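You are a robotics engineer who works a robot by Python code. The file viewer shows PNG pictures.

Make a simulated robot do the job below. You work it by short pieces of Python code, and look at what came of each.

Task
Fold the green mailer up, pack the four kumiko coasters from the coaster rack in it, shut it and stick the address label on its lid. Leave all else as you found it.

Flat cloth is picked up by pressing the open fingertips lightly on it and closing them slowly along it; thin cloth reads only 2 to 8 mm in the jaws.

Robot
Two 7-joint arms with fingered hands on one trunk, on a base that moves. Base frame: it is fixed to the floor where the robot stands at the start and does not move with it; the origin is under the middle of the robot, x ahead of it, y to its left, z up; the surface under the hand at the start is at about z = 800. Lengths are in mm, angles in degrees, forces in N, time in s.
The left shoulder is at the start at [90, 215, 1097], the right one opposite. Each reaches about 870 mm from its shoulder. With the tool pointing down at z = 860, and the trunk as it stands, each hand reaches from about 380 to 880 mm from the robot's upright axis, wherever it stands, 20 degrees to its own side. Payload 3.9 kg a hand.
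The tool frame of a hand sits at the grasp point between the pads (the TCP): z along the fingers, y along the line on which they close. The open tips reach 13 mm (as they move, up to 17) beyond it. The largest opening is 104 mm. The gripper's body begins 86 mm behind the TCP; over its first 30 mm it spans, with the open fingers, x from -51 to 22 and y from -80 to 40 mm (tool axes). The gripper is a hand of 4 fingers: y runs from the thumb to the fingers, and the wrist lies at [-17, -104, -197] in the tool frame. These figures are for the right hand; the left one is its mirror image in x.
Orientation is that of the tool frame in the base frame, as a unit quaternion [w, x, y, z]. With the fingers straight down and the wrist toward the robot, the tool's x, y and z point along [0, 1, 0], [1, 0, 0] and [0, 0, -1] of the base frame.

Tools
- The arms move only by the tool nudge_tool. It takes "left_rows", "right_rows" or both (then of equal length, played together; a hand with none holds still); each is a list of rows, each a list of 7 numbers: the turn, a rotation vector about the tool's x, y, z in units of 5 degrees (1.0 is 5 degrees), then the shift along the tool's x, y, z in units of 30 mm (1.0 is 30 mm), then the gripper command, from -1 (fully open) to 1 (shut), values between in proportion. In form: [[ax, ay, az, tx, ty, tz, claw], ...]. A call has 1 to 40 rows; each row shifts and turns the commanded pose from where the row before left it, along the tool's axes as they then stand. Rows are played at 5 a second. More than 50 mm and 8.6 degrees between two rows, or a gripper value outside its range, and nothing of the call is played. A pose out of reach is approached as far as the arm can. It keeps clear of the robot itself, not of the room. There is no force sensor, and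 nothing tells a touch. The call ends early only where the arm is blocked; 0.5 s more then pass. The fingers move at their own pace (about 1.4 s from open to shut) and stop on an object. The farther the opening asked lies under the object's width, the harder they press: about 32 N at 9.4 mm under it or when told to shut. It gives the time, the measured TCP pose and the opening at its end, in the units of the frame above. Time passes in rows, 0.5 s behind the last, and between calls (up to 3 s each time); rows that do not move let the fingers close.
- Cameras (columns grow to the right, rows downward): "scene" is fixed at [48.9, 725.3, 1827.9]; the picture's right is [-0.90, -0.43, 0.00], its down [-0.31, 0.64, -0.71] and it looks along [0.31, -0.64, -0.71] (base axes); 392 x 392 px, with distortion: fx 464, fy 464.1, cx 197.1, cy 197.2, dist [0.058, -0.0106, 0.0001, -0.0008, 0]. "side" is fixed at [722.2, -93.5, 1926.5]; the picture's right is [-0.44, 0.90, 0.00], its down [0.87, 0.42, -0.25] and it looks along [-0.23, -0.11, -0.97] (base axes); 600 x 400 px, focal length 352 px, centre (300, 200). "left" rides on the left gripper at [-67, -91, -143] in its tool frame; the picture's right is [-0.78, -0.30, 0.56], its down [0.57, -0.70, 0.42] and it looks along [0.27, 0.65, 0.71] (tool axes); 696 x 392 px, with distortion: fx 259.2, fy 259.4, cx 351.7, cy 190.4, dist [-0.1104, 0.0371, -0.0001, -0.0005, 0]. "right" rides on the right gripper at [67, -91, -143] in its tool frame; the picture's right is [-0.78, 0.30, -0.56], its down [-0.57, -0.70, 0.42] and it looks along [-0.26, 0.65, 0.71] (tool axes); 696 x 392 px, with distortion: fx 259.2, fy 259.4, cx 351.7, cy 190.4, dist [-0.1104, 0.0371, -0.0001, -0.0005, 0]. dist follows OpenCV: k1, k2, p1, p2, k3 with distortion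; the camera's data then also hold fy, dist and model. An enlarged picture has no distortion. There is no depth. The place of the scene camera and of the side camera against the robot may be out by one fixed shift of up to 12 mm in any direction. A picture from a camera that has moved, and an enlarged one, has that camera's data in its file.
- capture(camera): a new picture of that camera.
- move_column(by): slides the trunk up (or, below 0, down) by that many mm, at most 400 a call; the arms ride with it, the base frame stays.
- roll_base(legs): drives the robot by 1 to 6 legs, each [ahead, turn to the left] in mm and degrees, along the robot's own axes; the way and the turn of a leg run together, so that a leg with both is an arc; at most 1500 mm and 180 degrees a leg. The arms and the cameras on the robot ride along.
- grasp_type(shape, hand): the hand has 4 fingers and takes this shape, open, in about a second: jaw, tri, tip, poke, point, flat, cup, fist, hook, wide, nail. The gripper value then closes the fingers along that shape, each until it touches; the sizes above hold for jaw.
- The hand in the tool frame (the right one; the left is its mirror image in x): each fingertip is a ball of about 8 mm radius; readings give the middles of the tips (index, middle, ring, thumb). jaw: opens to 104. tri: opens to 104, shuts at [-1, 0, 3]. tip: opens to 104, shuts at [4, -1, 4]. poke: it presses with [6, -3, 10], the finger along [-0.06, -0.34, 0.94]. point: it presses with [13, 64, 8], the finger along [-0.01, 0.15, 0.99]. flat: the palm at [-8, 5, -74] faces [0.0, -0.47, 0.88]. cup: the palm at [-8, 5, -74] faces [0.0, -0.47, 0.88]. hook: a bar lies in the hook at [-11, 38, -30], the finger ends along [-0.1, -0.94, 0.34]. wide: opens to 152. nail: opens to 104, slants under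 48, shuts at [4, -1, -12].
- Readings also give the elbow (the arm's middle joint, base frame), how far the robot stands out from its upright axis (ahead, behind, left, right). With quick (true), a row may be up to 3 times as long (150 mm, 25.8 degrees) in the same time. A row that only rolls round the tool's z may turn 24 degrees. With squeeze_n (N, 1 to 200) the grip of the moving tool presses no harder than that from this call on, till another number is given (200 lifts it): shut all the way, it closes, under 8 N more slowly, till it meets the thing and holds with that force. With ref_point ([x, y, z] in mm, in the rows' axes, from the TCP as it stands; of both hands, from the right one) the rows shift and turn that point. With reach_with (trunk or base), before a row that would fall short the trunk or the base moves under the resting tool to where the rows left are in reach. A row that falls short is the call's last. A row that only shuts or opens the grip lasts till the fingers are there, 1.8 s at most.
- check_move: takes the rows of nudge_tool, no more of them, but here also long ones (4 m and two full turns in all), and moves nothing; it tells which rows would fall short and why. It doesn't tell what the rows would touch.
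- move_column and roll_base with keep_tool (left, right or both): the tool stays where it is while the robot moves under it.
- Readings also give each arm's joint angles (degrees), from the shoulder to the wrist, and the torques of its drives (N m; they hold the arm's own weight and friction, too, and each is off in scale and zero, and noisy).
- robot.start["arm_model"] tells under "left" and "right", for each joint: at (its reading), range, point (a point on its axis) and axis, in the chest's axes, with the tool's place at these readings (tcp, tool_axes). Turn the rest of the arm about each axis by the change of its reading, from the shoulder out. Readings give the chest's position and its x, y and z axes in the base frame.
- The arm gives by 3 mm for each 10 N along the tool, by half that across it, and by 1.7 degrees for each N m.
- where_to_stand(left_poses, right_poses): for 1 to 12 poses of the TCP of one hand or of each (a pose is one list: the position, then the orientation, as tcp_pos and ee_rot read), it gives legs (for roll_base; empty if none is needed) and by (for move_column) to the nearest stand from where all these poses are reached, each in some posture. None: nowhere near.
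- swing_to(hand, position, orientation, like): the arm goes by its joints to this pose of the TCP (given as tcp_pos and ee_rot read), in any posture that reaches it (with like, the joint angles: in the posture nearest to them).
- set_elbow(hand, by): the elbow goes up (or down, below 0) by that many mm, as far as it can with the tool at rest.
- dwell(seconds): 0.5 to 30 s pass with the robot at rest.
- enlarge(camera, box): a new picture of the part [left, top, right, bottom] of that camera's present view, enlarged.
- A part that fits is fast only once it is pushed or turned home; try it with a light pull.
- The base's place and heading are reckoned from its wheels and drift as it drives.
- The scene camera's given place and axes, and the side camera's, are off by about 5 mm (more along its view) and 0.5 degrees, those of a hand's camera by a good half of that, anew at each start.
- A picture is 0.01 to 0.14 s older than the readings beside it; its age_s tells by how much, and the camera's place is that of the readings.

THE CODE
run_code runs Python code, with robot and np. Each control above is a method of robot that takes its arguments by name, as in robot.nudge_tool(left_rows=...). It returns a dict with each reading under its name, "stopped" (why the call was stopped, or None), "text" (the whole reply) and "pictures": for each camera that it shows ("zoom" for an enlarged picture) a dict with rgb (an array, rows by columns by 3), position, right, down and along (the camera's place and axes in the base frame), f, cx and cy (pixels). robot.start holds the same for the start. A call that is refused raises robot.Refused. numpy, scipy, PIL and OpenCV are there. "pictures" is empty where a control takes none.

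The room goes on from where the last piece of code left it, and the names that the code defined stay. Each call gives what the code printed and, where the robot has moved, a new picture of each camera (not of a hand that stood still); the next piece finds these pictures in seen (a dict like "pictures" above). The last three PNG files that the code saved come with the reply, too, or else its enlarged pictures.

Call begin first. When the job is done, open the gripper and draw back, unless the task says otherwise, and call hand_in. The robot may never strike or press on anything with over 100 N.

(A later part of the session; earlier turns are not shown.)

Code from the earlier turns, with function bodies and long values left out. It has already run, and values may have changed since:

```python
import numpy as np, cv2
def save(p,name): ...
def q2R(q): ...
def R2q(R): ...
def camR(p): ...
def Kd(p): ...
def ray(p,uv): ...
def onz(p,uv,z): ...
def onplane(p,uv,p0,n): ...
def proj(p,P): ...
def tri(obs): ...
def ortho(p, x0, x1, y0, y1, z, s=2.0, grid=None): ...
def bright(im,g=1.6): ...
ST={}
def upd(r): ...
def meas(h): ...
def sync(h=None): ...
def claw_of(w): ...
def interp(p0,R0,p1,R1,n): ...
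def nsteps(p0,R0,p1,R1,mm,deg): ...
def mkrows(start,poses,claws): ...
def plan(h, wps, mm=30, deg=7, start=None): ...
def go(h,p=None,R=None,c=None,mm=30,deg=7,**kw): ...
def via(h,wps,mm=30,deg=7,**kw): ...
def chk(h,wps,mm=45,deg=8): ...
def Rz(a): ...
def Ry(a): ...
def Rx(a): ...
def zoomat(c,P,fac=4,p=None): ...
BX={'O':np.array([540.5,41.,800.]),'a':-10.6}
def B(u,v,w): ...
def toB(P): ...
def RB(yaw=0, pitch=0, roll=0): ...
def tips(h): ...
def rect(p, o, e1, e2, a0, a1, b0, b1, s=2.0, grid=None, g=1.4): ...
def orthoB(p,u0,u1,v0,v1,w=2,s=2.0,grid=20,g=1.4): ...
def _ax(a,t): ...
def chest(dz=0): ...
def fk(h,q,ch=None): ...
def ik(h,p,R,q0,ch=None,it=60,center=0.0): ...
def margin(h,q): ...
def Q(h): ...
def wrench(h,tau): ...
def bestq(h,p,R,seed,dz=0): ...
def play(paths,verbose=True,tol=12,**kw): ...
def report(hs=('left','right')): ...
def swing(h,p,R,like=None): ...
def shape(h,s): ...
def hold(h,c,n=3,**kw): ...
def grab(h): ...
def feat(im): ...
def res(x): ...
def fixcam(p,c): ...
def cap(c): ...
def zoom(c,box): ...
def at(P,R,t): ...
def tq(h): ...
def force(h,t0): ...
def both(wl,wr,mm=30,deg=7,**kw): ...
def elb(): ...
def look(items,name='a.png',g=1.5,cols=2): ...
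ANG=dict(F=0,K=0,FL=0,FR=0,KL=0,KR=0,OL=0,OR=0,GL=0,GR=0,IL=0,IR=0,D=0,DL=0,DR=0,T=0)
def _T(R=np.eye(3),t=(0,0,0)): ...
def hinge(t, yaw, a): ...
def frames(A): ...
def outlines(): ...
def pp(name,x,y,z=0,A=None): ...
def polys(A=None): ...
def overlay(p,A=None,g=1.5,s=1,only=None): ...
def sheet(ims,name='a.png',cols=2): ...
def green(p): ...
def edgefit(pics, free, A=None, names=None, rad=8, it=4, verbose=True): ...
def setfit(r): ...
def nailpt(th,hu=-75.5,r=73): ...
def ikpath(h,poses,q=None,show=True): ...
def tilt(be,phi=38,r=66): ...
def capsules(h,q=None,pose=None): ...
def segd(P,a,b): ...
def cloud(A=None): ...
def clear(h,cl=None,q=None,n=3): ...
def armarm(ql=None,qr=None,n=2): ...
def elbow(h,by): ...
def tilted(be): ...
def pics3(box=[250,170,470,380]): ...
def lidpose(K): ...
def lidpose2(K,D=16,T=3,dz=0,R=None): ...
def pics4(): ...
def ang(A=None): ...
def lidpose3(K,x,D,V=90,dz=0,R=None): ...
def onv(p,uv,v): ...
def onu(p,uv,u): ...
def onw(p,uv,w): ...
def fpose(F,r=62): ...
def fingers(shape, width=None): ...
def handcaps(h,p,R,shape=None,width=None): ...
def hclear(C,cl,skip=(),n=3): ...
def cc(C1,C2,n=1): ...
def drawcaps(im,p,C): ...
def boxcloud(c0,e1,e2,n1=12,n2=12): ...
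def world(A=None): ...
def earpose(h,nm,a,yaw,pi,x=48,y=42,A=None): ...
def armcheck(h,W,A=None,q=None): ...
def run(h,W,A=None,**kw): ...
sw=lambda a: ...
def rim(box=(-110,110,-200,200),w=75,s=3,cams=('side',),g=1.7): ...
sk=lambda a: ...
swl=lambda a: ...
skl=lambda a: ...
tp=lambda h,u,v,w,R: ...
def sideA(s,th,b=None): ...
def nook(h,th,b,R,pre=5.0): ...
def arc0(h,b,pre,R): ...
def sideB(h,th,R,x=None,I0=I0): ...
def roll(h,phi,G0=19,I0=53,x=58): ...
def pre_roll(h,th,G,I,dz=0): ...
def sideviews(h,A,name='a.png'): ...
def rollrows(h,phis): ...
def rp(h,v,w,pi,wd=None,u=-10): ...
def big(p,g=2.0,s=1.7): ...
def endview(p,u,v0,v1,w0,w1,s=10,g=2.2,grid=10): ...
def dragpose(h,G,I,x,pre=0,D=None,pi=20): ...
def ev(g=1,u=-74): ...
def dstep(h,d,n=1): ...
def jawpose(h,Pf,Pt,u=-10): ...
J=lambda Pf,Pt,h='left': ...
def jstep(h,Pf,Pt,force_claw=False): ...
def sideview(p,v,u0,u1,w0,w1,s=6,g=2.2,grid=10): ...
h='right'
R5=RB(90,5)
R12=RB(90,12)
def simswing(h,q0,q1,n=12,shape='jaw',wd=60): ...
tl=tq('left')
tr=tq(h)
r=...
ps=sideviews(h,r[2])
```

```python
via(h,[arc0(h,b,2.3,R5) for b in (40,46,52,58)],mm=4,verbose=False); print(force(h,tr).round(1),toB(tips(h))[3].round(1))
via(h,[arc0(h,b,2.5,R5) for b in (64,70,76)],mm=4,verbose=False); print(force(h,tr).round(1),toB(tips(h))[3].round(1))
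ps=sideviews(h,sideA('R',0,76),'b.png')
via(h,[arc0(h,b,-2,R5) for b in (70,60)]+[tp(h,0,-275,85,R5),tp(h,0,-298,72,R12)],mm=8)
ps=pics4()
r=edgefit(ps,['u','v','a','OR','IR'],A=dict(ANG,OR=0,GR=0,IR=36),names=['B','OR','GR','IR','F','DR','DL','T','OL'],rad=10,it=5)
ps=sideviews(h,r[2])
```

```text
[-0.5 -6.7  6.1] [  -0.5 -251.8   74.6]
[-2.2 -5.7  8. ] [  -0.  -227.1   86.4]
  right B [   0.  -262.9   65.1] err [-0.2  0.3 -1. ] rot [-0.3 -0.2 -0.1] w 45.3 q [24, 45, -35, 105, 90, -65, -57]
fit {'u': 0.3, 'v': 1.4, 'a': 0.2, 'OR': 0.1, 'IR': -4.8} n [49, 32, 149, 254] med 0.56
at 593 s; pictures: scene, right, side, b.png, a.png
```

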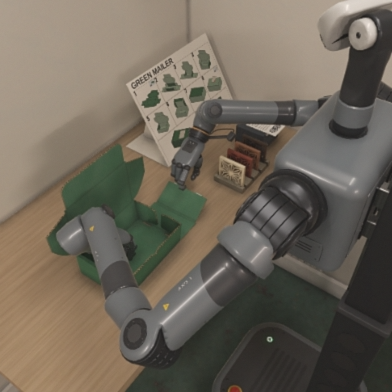

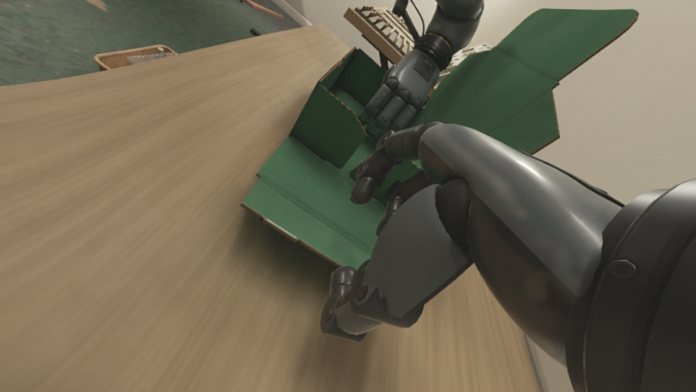

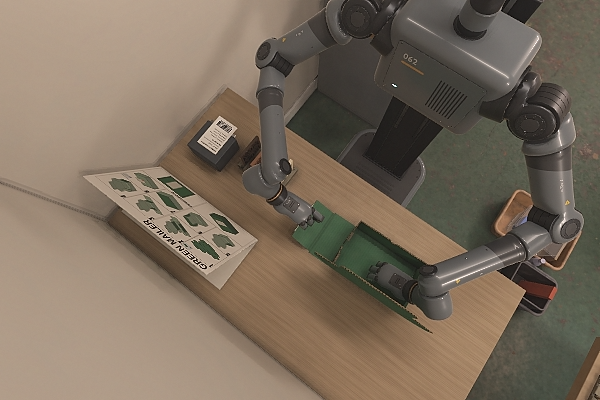

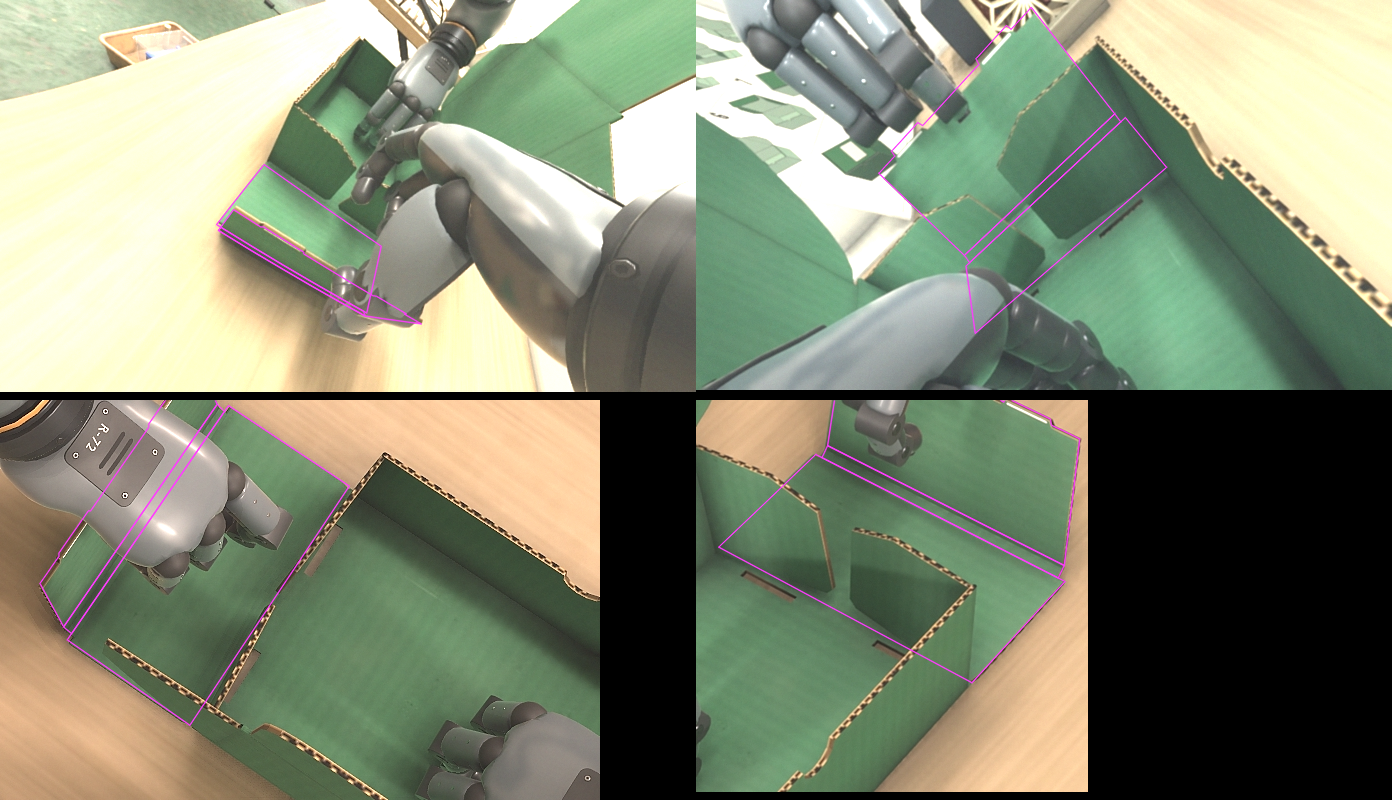

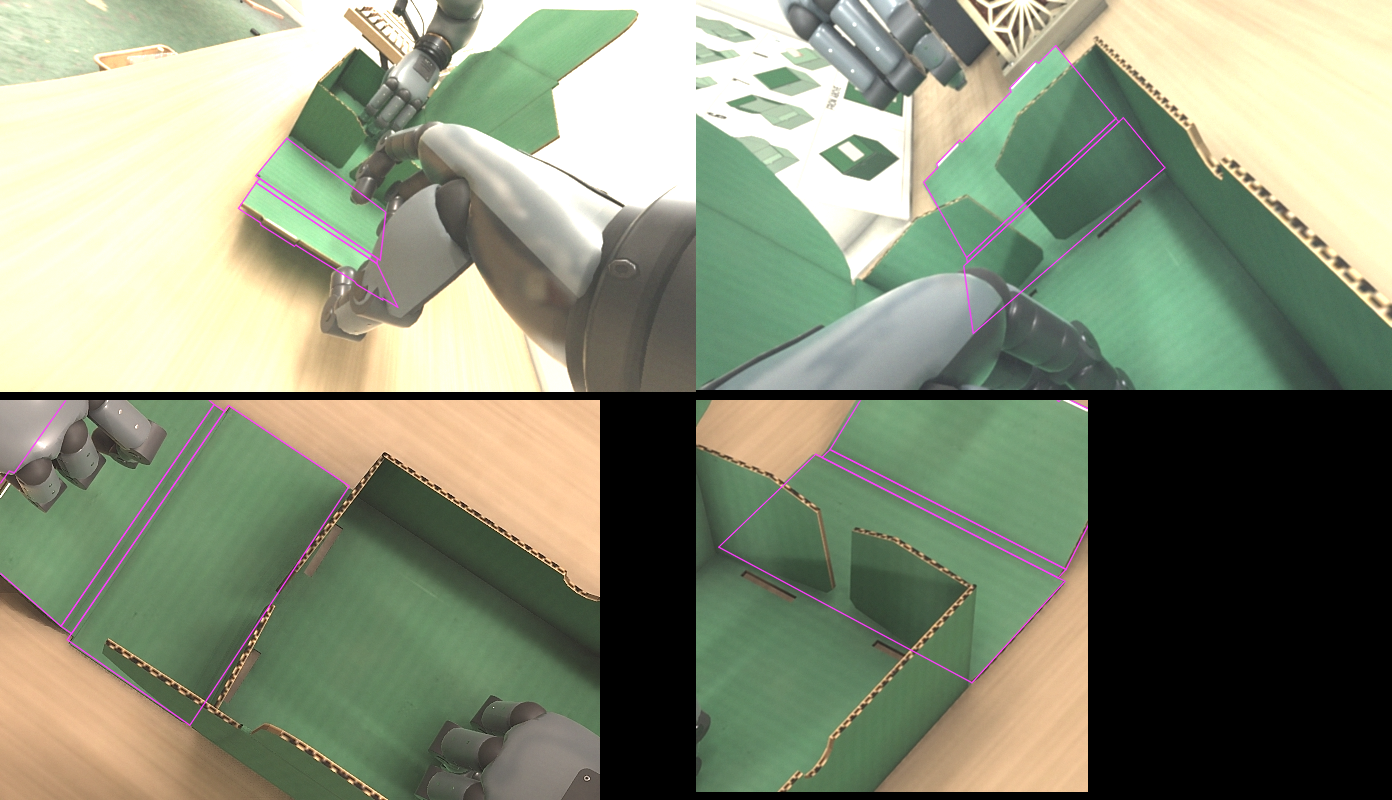

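```python
BX['O'],BX['a']=r[0],r[1]; I0R=33
via(h,[tp(h,0,-294,25,R12)],mm=12,verbose=False); tr=tq(h)
via(h,[tp(h,0,-268,26,R12)]+[sideB(h,th,R12,I0=I0R)[:2] for th in (0,4,8,12,17,22,28,34,40,46)],mm=7)
print(force(h,tr).round(1),toB(tips(h))[3].round(1))
ps=sideviews(h,sideB(h,46,R12,I0=I0R)[2])
```

```text
right B [   1.1 -133.3  115.5] err [ 0.8  0.7 -0.3] rot [-0.3 -0.2 -0.1] w 45.9 q [34, 33, -43, 106, 77, -64, -38]
[-2.3 -3.3 -0. ] [   0.4 -166.7  122. ]
at 600 s; pictures: scene, right, side, a.png
```

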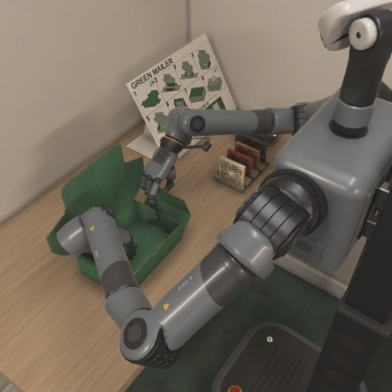

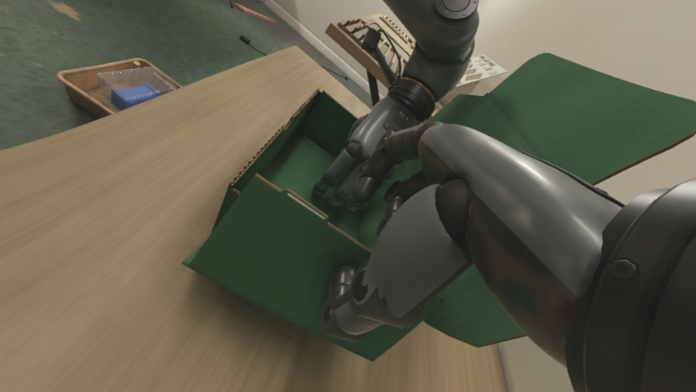

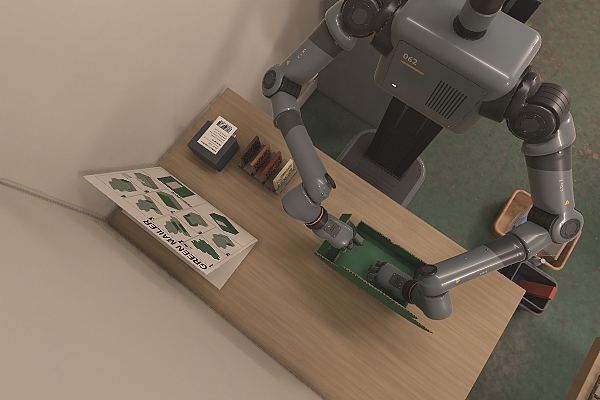

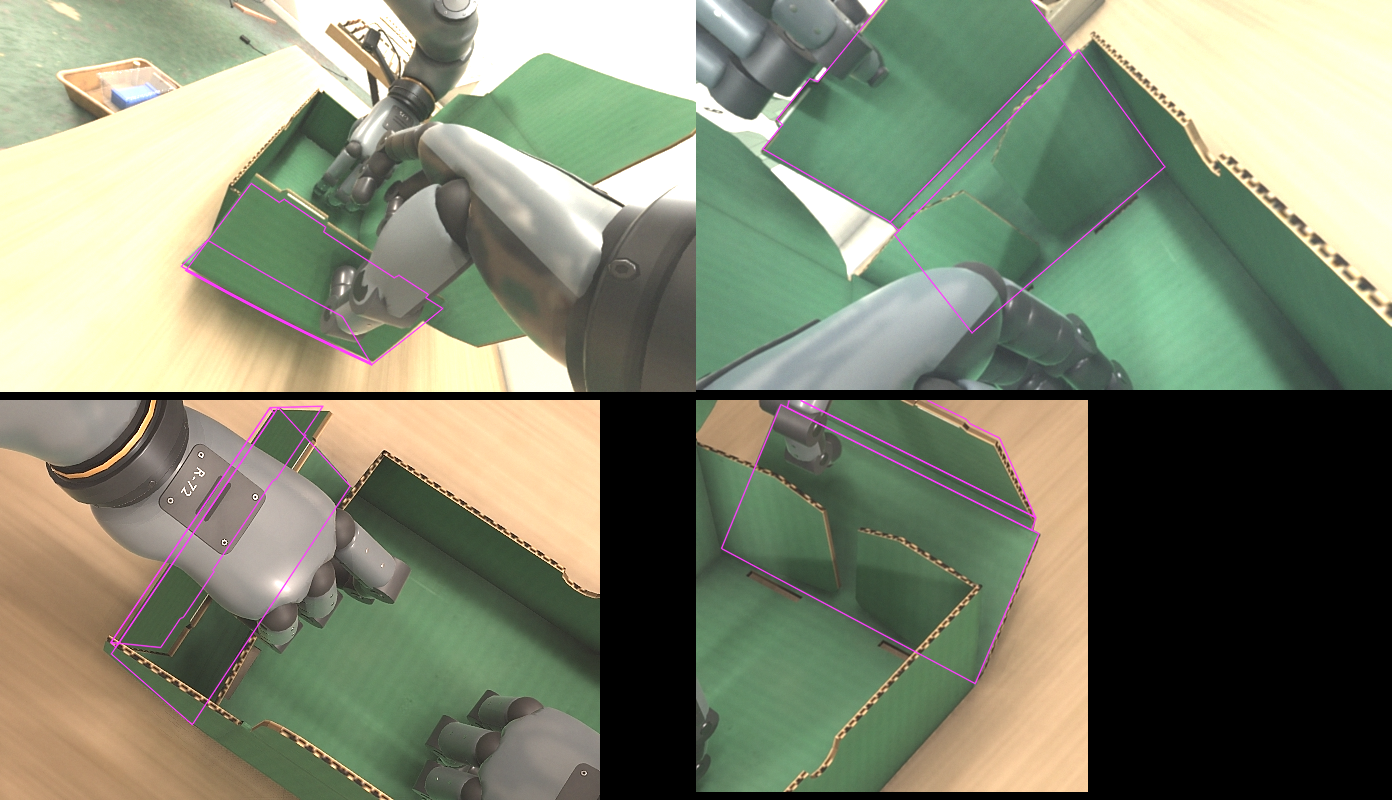

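```python
CL=handcaps('left',*meas('left'),'jaw',26)
print([cc(handcaps(h,*sideB(h,th,R12,I0=I0R)[:2],'nail',46),CL) for th in (70,80,90)])
via(h,[sideB(h,th,R12,I0=I0R)[:2] for th in (52,58,64,70,76,81,86,90)],mm=7)
print(force(h,tr).round(1),toB(tips(h))[3].round(1))
ps=sideviews(h,sideB(h,90,R12,I0=I0R)[2],'b.png')
via(h,[sideB(h,th,R12,I0=I0R)[:2] for th in (80,70,60,50,42)],mm=12)
ps=pics4()
r=edgefit(ps,['u','v','a','OR','IR'],A=dict(ANG,OR=57,GR=0,IR=38),names=['B','OR','GR','IR','F','DR','DL','T','OL'],rad=10,it=5)
ps=sideviews(h,r[2])
```

```text
[[(53, 'I1', 'b1')], [(33, 'I1', 'b1')], [(14, 'I1', 'b1')]]
  right B [  2.3 -31.9 111.2] err [2.  0.8 1.1] rot [-0.3 -0.2 -0.1] w 45.9 q [41, 20, -51, 96, 69, -60, -31]
[-1.8 -4.9  0.9] [  1.6 -65.3 117.7]
  right B [   1.8 -141.8  112.5] err [1.5 1.2 0.3] rot [-0.1 -0.2 -0.1] w 44.7 q [34, 34, -42, 106, 78, -64, -39]
fit {'u': -0.0, 'v': -0.1, 'a': 0.2, 'OR': 1.4, 'IR': -2.7} n [30, 47, 119, 231] med 0.65
at 608 s; pictures: scene, right, side, b.png, a.png
```

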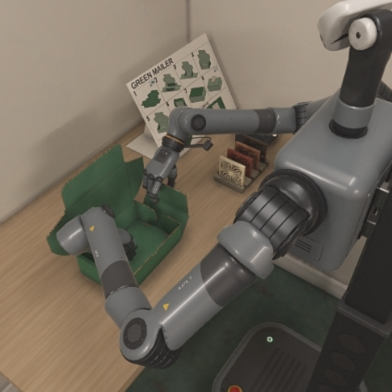

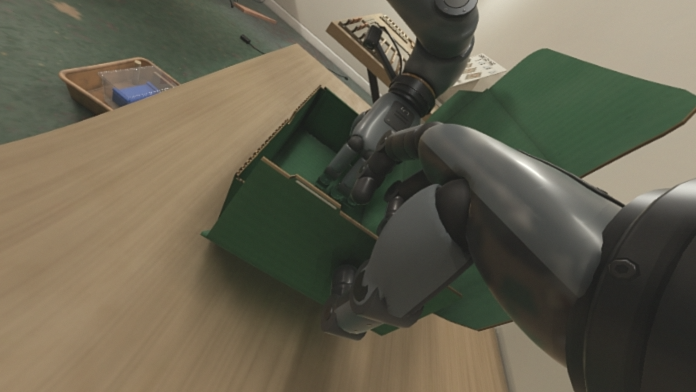

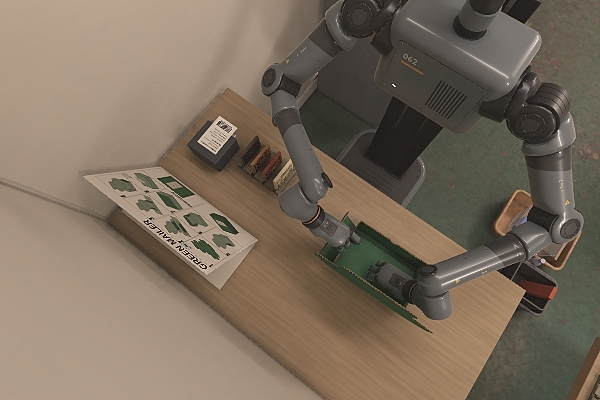

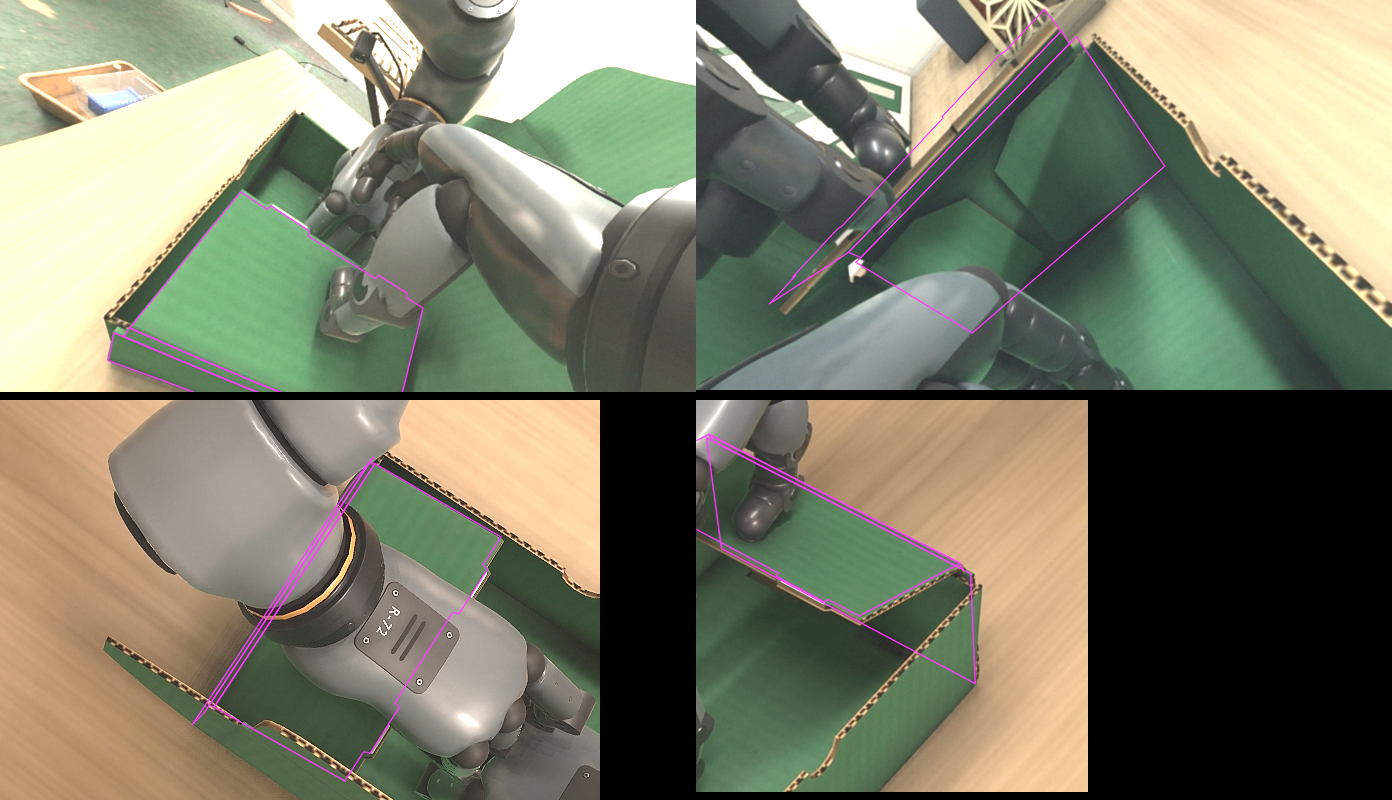

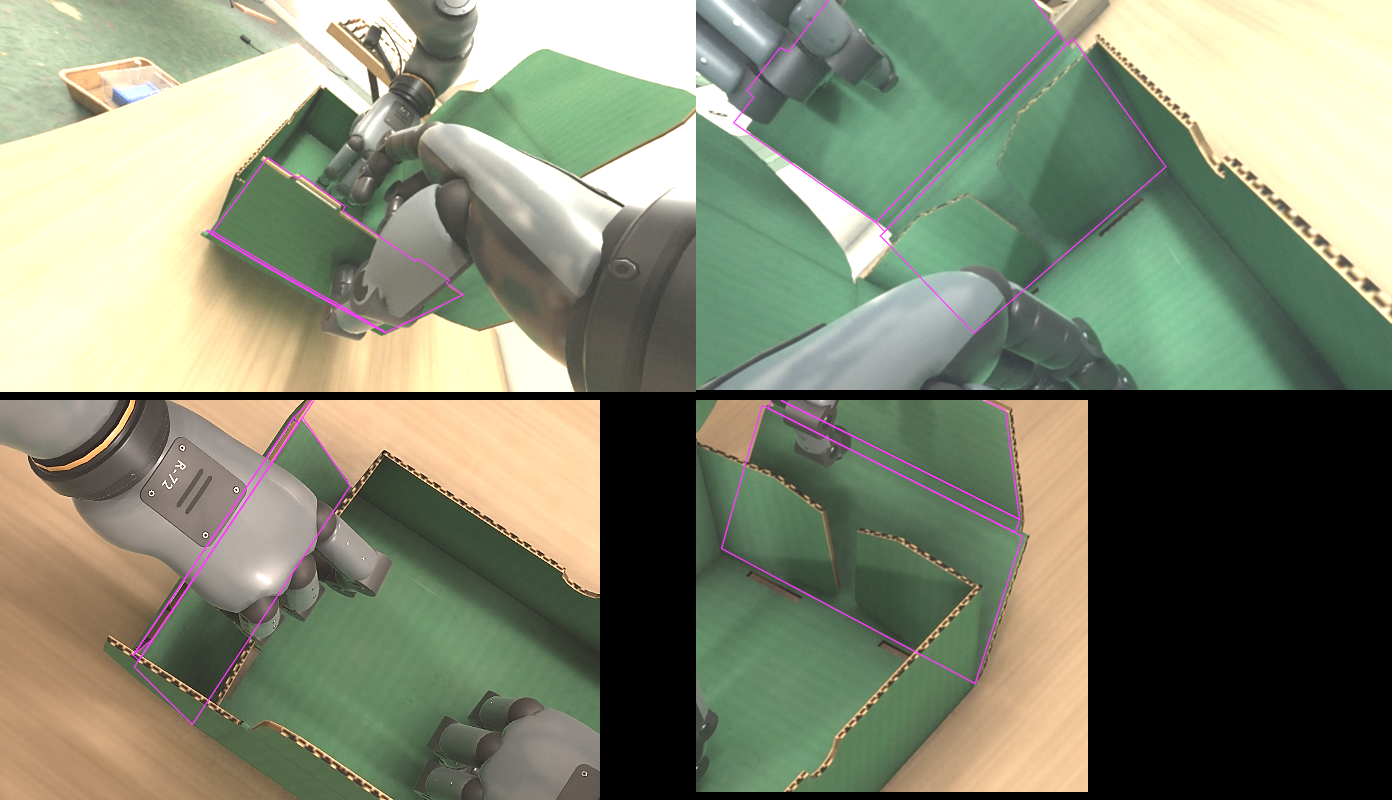

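```python
BX['O'],BX['a']=r[0],r[1]
via(h,[tp(h,0,-182,150,R12),tp(h,0,-200,185,R12)],mm=12,verbose=False)
ps=pics4()
r=edgefit(ps,['OR','IR'],A=dict(ANG,OR=55,GR=0,IR=40),names=['OR','GR','IR'],rad=6,it=4); A=r[2]
print(pp('IR',74,0,0,A).round(1),pp('IR',0,0,0,A).round(1))
p,R,c=pre_roll(h,A['OR'],0,A['IR'],8)
run(h,[(B(-10,-235,190),R)],mm=20)
shape(h,'jaw'); hold(h,c,3,verbose=False)
go(h,p,R,mm=15); print(toB(tips(h)).round(1).tolist())
ps=sideviews(h,A)
```

```text
fit {'OR': 1.5, 'IR': -1.8} n [17, 16, 54] med 0.4
[   0.  -161.   145.9] [   0.  -167.1   72.2]
arm right margin 29 [(156, 'fore0', 'rack')]
  right B [  -8.6 -234.3  190.2] err [1.4 0.7 0.2] rot [ 0.2 -0.4  0.1] w 44.7 q [26, 46, -24, 115, 98, -70, -47]
  right B [  -8.6 -217.5  121.1] err [1.4 0.9 0.8] rot [ 0.  -0.4  0.2] w 63.9 q [24, 42, -30, 110, 93, -66, -53]
[[-18.0, -180.0, 130.4], [2.6, -178.5, 131.0], [24.2, -179.6, 134.8], [-8.3, -255.8, 104.1]]
at 615 s; pictures: scene, right, side, a.png
```

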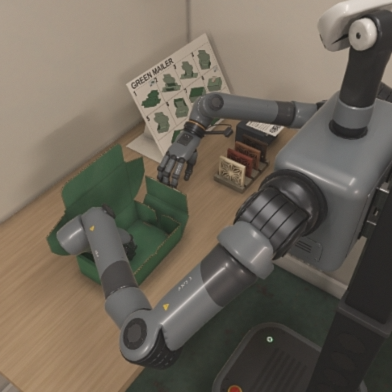

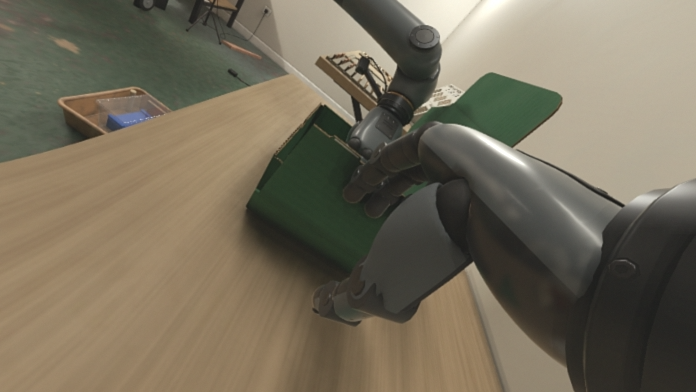

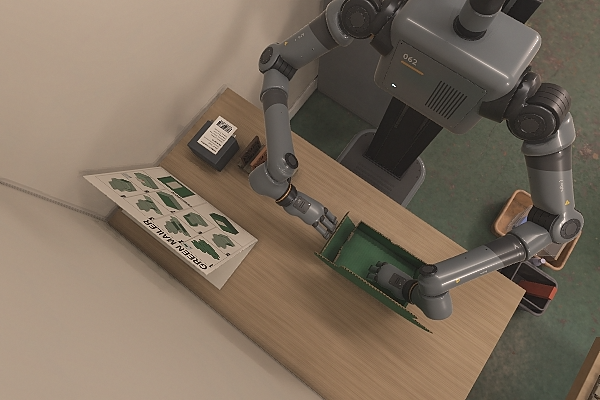

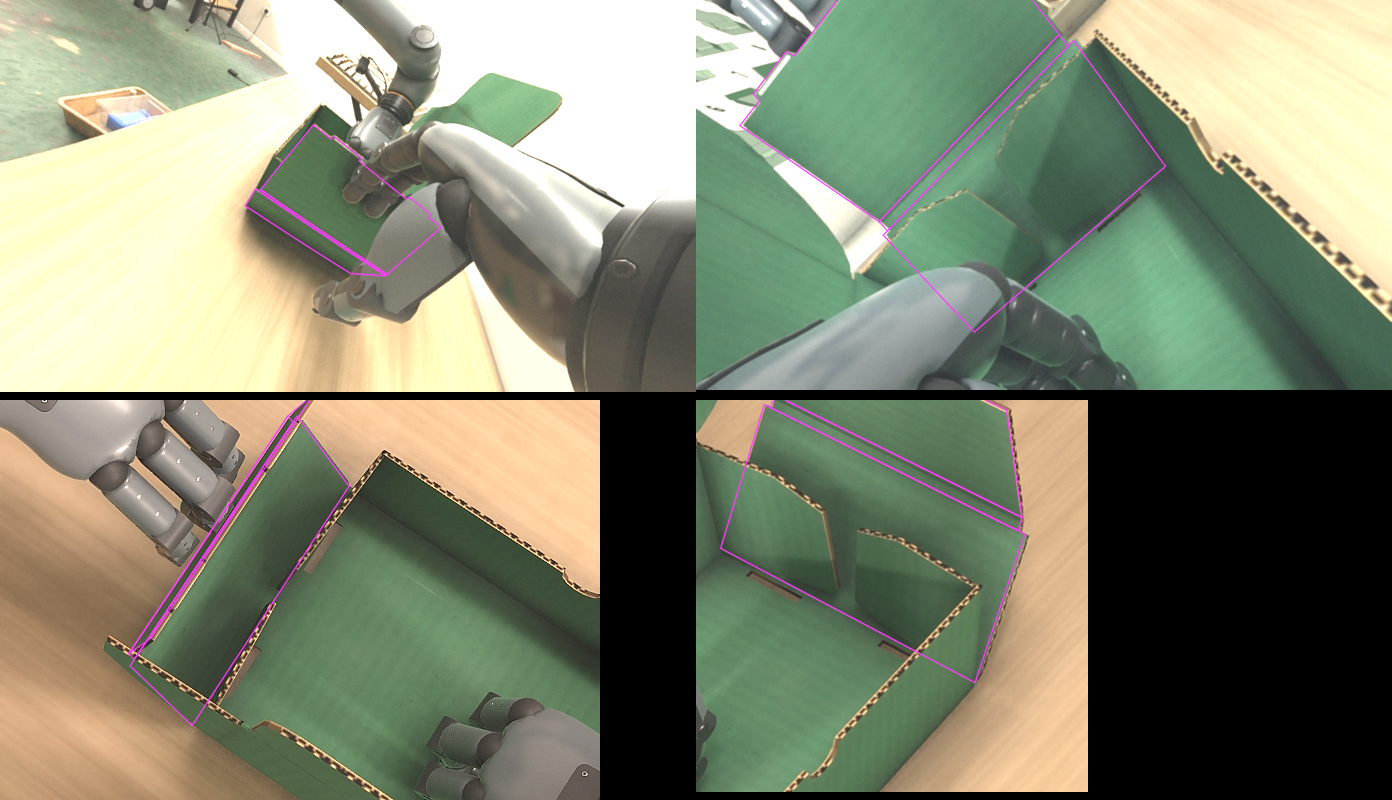

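```python
def pre_roll(h,th,G,I,dz=0,x=58):
    s='L' if h=='left' else 'R';A=dict(ANG,**{'O'+s:th,'G'+s:G,'I'+s:I});P=pp('I'+s,x,0,-9.8-dz,A);Pf=(abs(P[1]),P[2])
    return jawpose(h,Pf,(Pf[0]+75,Pf[1]-27))[:3]
def roll(h,phi,G0=19,I0=53,x=46):
    s='L' if h=='left' else 'R';t=(phi-90-G0-I0)/(180-G0-I0)
    A=dict(ANG,**{'O'+s:90,'G'+s:G0+(65-G0)*t,'I'+s:I0+(115-I0)*t})
    P=pp('I'+s,np.interp(phi,[170,270],[x,54]),0,-9.8,A);Pf=(abs(P[1]),P[2])
    Pt=(max(129.5,Pf[0]+np.interp(phi,[162,185],[75,50]) if phi<185 else 0),max(Pf[1]-np.interp(phi,[200,262],[29,3]),26))
    return jawpose(h,Pf,Pt)+(A,Pf,Pt)
for ph in (162,171,180,189,198,207,216,225,235,245,255,265):
    o=roll(h,ph);print(ph,toB(o[0]).round(),'wd',round(o[3]),'pi',round(o[4]),np.round(o[6]),np.round(o[7]))
tr=tq(h)
via(h,[pre_roll(h,57,0,38,6,46),pre_roll(h,60,4,42,0,46),pre_roll(h,70,10,47,0,46),pre_roll(h,80,15,50,0,46),pre_roll(h,90,19,53,0,46)],mm=6)
via(h,rollrows(h,[167,171,176,180,185,189,194,198]),mm=5)
print(force(h,tr).round(1),toB(tips(h)).round(1).tolist())
ps=sideviews(h,roll(h,198)[5]); save(ev(-1),'b.png')
```

```text
162 [ -10. -116.   97.] wd 64 pi 21 [ 77. 109.] [152.  80.]
171 [ -10. -107.   90.] wd 55 pi 24 [ 74. 103.] [139.  74.]
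180 [ -10. -101.   83.] wd 50 pi 26 [70. 95.] [130.  66.]
189 [ -10. -100.   75.] wd 52 pi 25 [68. 88.] [130.  59.]
198 [ -10. -100.   67.] wd 52 pi 25 [67. 80.] [130.  51.]
207 [ -10. -100.   61.] wd 51 pi 23 [68. 71.] [130.  45.]
216 [ -10. -100.   54.] wd 48 pi 20 [70. 63.] [130.  41.]
225 [ -10. -102.   49.] wd 44 pi 18 [73. 56.] [130.  37.]
235 [ -10. -104.   43.] wd 38 pi 15 [78. 48.] [130.  33.]
245 [ -10. -107.   38.] wd 31 pi 13 [84. 40.] [130.  30.]
255 [ -10. -111.   34.] wd 23 pi 9 [91. 35.] [130.  29.]
265 [ -10. -115.   31.] wd 14 pi 6 [100.  30.] [130.  27.]
  right B [  -8.7 -115.8   99.4] err [ 1.3 -0.1  1.1] rot [ 0.2 -0.4  0.2] w 64.1 q [29, 30, -41, 105, 81, -59, -46]
  right B [ -7.  -99.8  69.1] err [ 3.  -0.3  1.8] rot [ 0.2 -0.1 -0.1] w 51.3 q [27, 26, -41, 99, 85, -56, -55]
[ 1.3 -3.7  3.5] [[-16.7, -68.7, 79.3], [3.6, -66.8, 80.8], [24.8, -70.3, 82.7], [-6.5, -130.4, 51.1]]
at 622 s; pictures: scene, right, side, a.png, b.png
```

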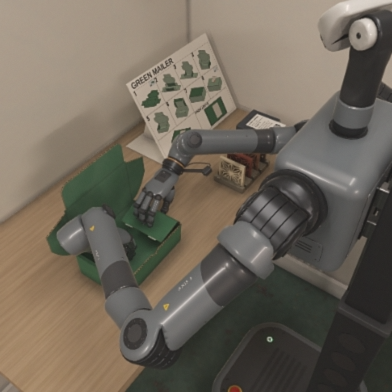

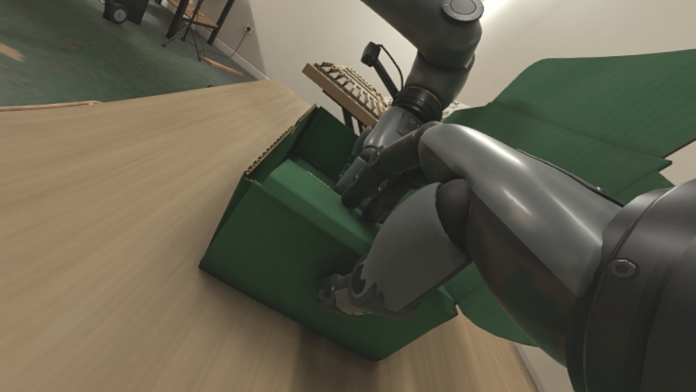

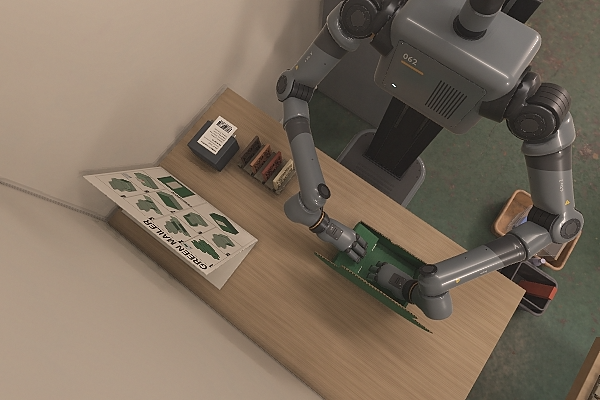

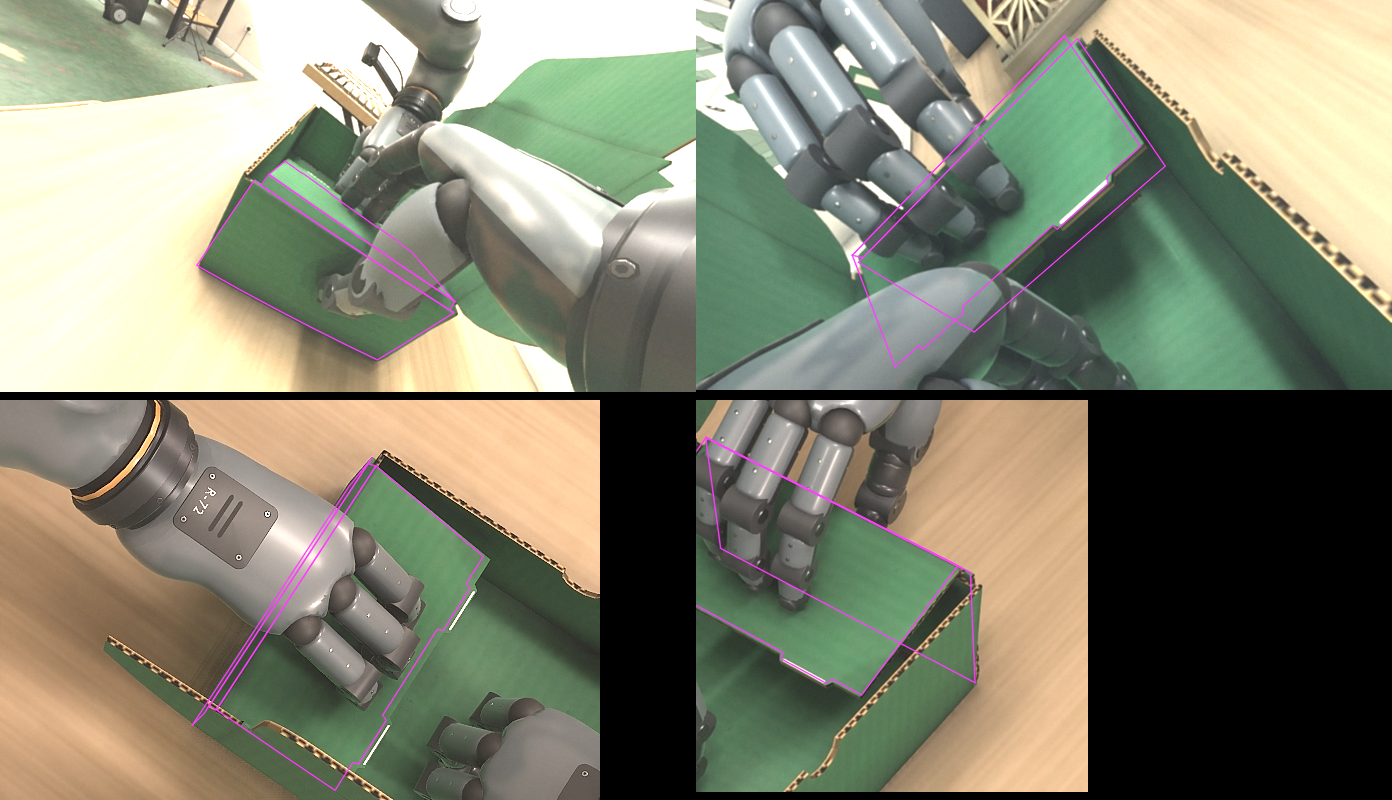

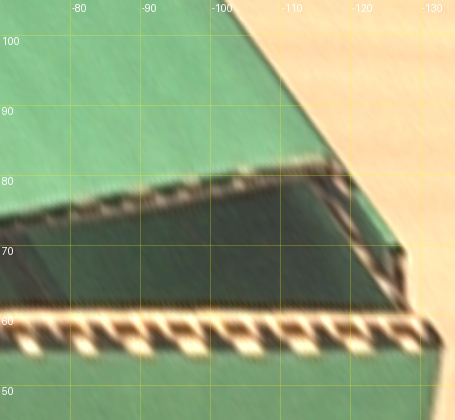

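```python
via(h,rollrows(h,[203,207,212,216,221,225,230,235]),mm=4,squeeze_n=15)
print(toB(tips(h)).round(1).tolist())
go(h,*rp(h,107,39,14,28),mm=3); print(toB(tips(h)).round(1).tolist())
go(h,*rp(h,111,35,11)[:2],1.0,mm=2); hold(h,1.0,4); print(toB(tips(h)).round(1).tolist())
ps=sideviews(h,roll(h,258)[5]); save(ev(-1),'b.png')
```

```text
right B [  -9.4 -106.2   45. ] err [ 0.6 -2.   2.2] rot [ 0.1 -0.2 -0.1] w 38.6 q [30, 26, -46, 98, 76, -57, -47]
[[-18.6, -80.2, 48.7], [1.8, -79.0, 49.5], [21.4, -79.7, 51.9], [-9.6, -129.3, 36.2]]
  right B [  -8.2 -111.2   39.6] err [ 1.8 -4.2  0.6] rot [-0.2 -0.  -0.4] w 28.6 q [30, 27, -47, 98, 74, -58, -46]
[[-16.4, -94.0, 41.0], [3.5, -91.9, 42.2], [22.9, -90.7, 45.3], [-8.1, -129.0, 34.9]]
  right B [  -7.3 -113.7   37.1] err [ 2.7 -2.7  2.1] rot [-0.2 -0.1 -0.5] w 21.1 q [31, 27, -48, 98, 72, -59, -43]
  right B [  -7.5 -113.9   37. ] err [ 2.5 -2.9  2. ] rot [-0.2 -0.1 -0.5] w 20.7 q [31, 27, -48, 98, 72, -59, -43]
[[-14.7, -100.4, 38.4], [3.8, -99.1, 37.6], [23.7, -98.6, 41.6], [-6.5, -126.6, 32.8]]
at 627 s; pictures: scene, right, side, a.png, b.png
```

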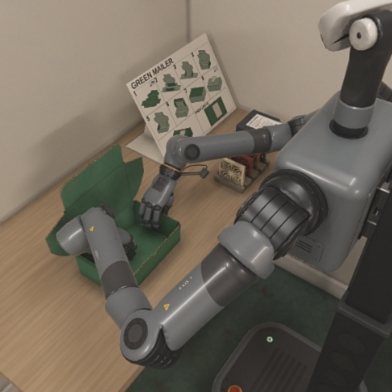

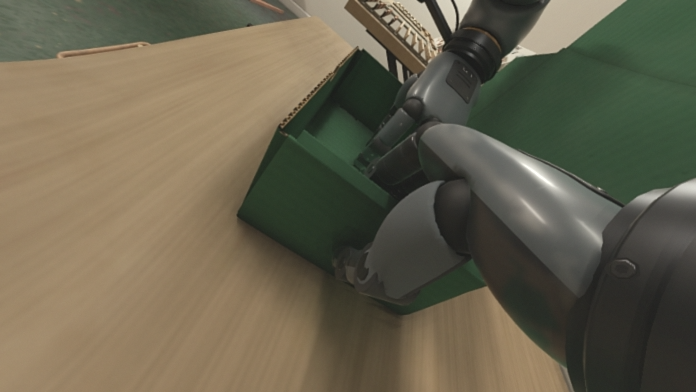

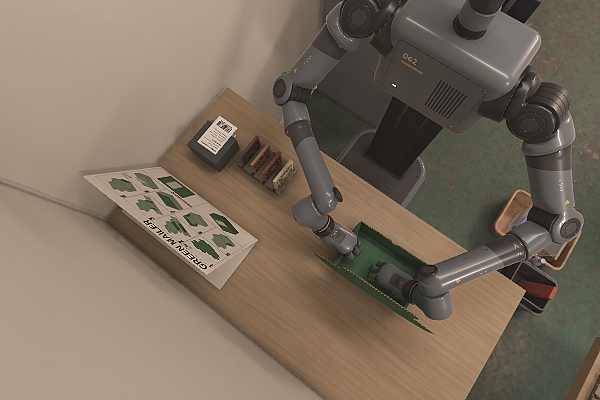

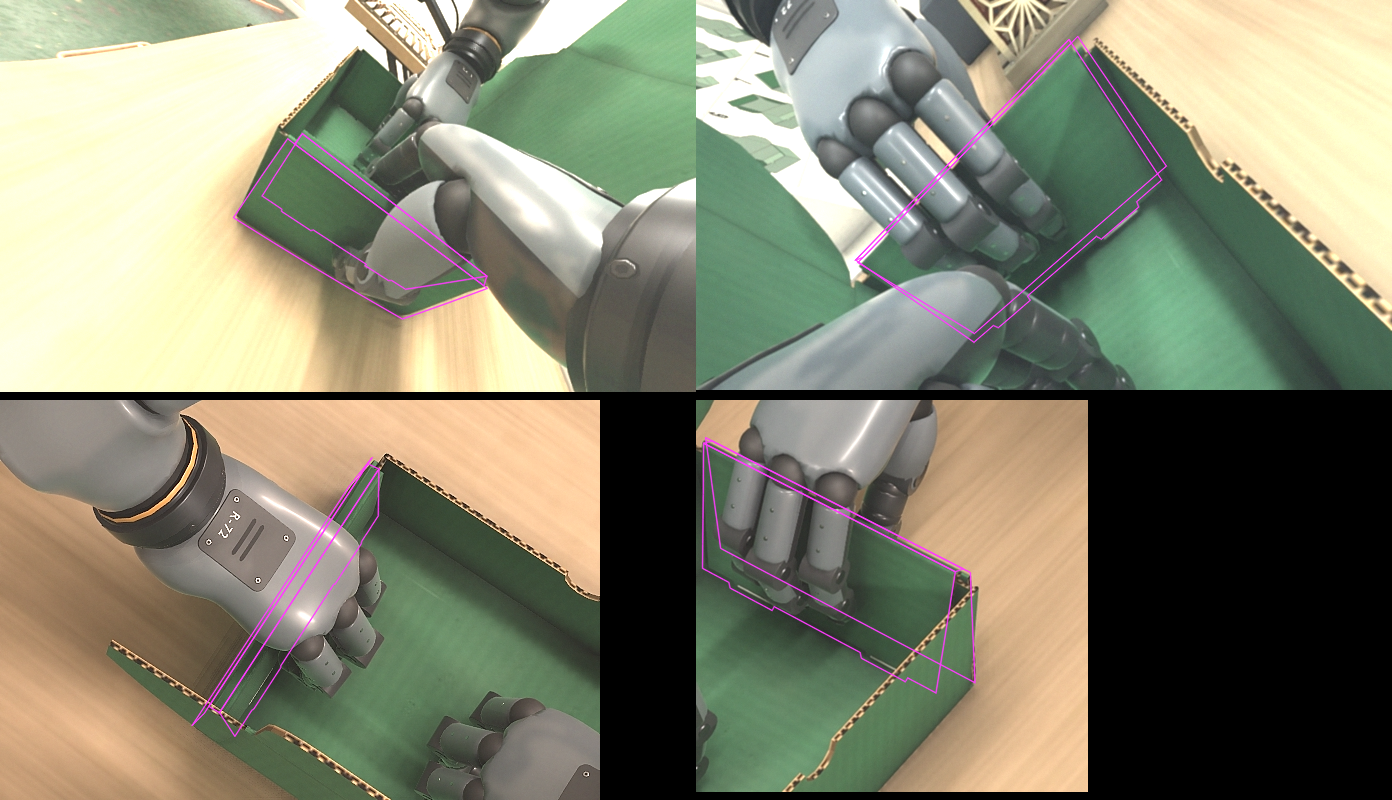

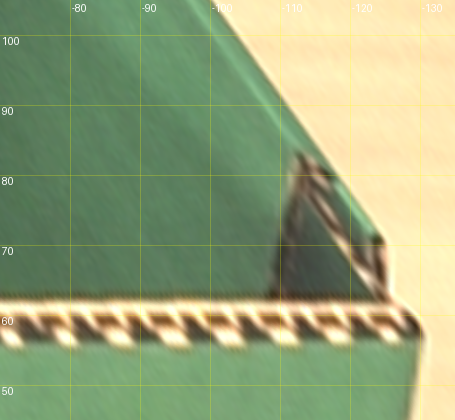

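```python
go(h,B(-8,-114,35),RB(90,11,12),mm=2,deg=2); print(toB(tips(h)).round(1).tolist())
run('left',[(B(4,41,30),RB(-90,0)),(B(-10,35,130),RB(-88,8))],mm=25)
hold('left',1.0,3,squeeze_n=200,verbose=False); print(np.round(ST['left_fingertips'],1).tolist())
ps=pics4()
ANG.update(OR=91,GR=55,IR=115)
r=edgefit(ps,['u','v','a','F','K'],names=['B','OR','F','DR','DL','T','OL'],rad=10,it=5); setfit(r); print(BX)
TJ=np.array([0,-6.4,2.]);Rp=RB(-8,30)
CR=handcaps('right',*meas('right'),'jaw',12)
p=at(B(-62,-115,80),Rp,TJ);q,e=ik('left',p,Rp,Q('left'),None,80,0.1);print(q.round(),e,cc(handcaps('left',p,Rp,'jaw',0),CR),armarm(q,None,2))
run('left',[(B(-50,-10,145),RB(-50,22)),(at(B(-78,-85,130),RB(-20,28),TJ),RB(-20,28)),(at(B(-72,-115,115),Rp,TJ),Rp),(at(B(-64,-115,100),Rp,TJ),Rp)],mm=20,deg=6)
print(toB(tips('left')).round(1).tolist())
ps=look([('right',(-55,-116,100),2),('left',(-70,-116,85),5),('side',(-50,-110,85),6),('scene',(-55,-116,85),6)],'a.png',g=1.8)
```

```text
right B [  -7.3 -116.    35. ] err [ 0.7 -2.   0. ] rot [-0.1 -0.2 -0.2] w 17.8 q [36, 23, -46, 86, 84, -67, -46]
[[-14.7, -102.9, 37.9], [2.8, -101.8, 33.9], [22.9, -99.9, 33.0], [-6.5, -125.9, 31.9]]
arm left margin 30 [(25, 'wr', 'DL'), (66, 'wr', 'T')]
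  left B [-13.8  35.4 131.3] err [-3.8  0.4  1.3] rot [-0.   0.1 -0.3] w 26.7 q [12, 61, -16, 116, 100, -72, -55]
[[-6.6, 4.3, 3.6], [10.9, 2.8, 3.7], [30.2, 3.1, -0.2], [1.0, -1.0, 0.9]]
fit {'u': 1.6, 'v': 7.6, 'a': 1.8, 'F': -0.0, 'K': 0.3} n [24, 56, 107, 209] med 0.57
{'O': array([558.5,  90.8, 800. ]), 'a': np.float64(-6.845927913505601)}
[-26.  15. -43. 120. -57. -40.  58.] 0.00723968843247285 [(20, 'M0', 'I0')] [(53, 'b1', 'b1'), (56, 'b2', 'b1')]
arm left margin 3 [(105, 'fore0', 'table'), (113, 'fore0', 'table')]
  left B [ -60.8 -115.   107.3] err [-1.3  0.7  2.4] rot [-0.3  0.1  0.2] w 0.2 q [-32, 7, -42, 124, -54, -38, 46]
[[-56.2, -122.2, 106.4], [-54.1, -105.0, 106.6], [-54.1, -85.4, 108.9], [-59.4, -112.9, 106.0]]
at 637 s; pictures: scene, right, left, side, a.png
```

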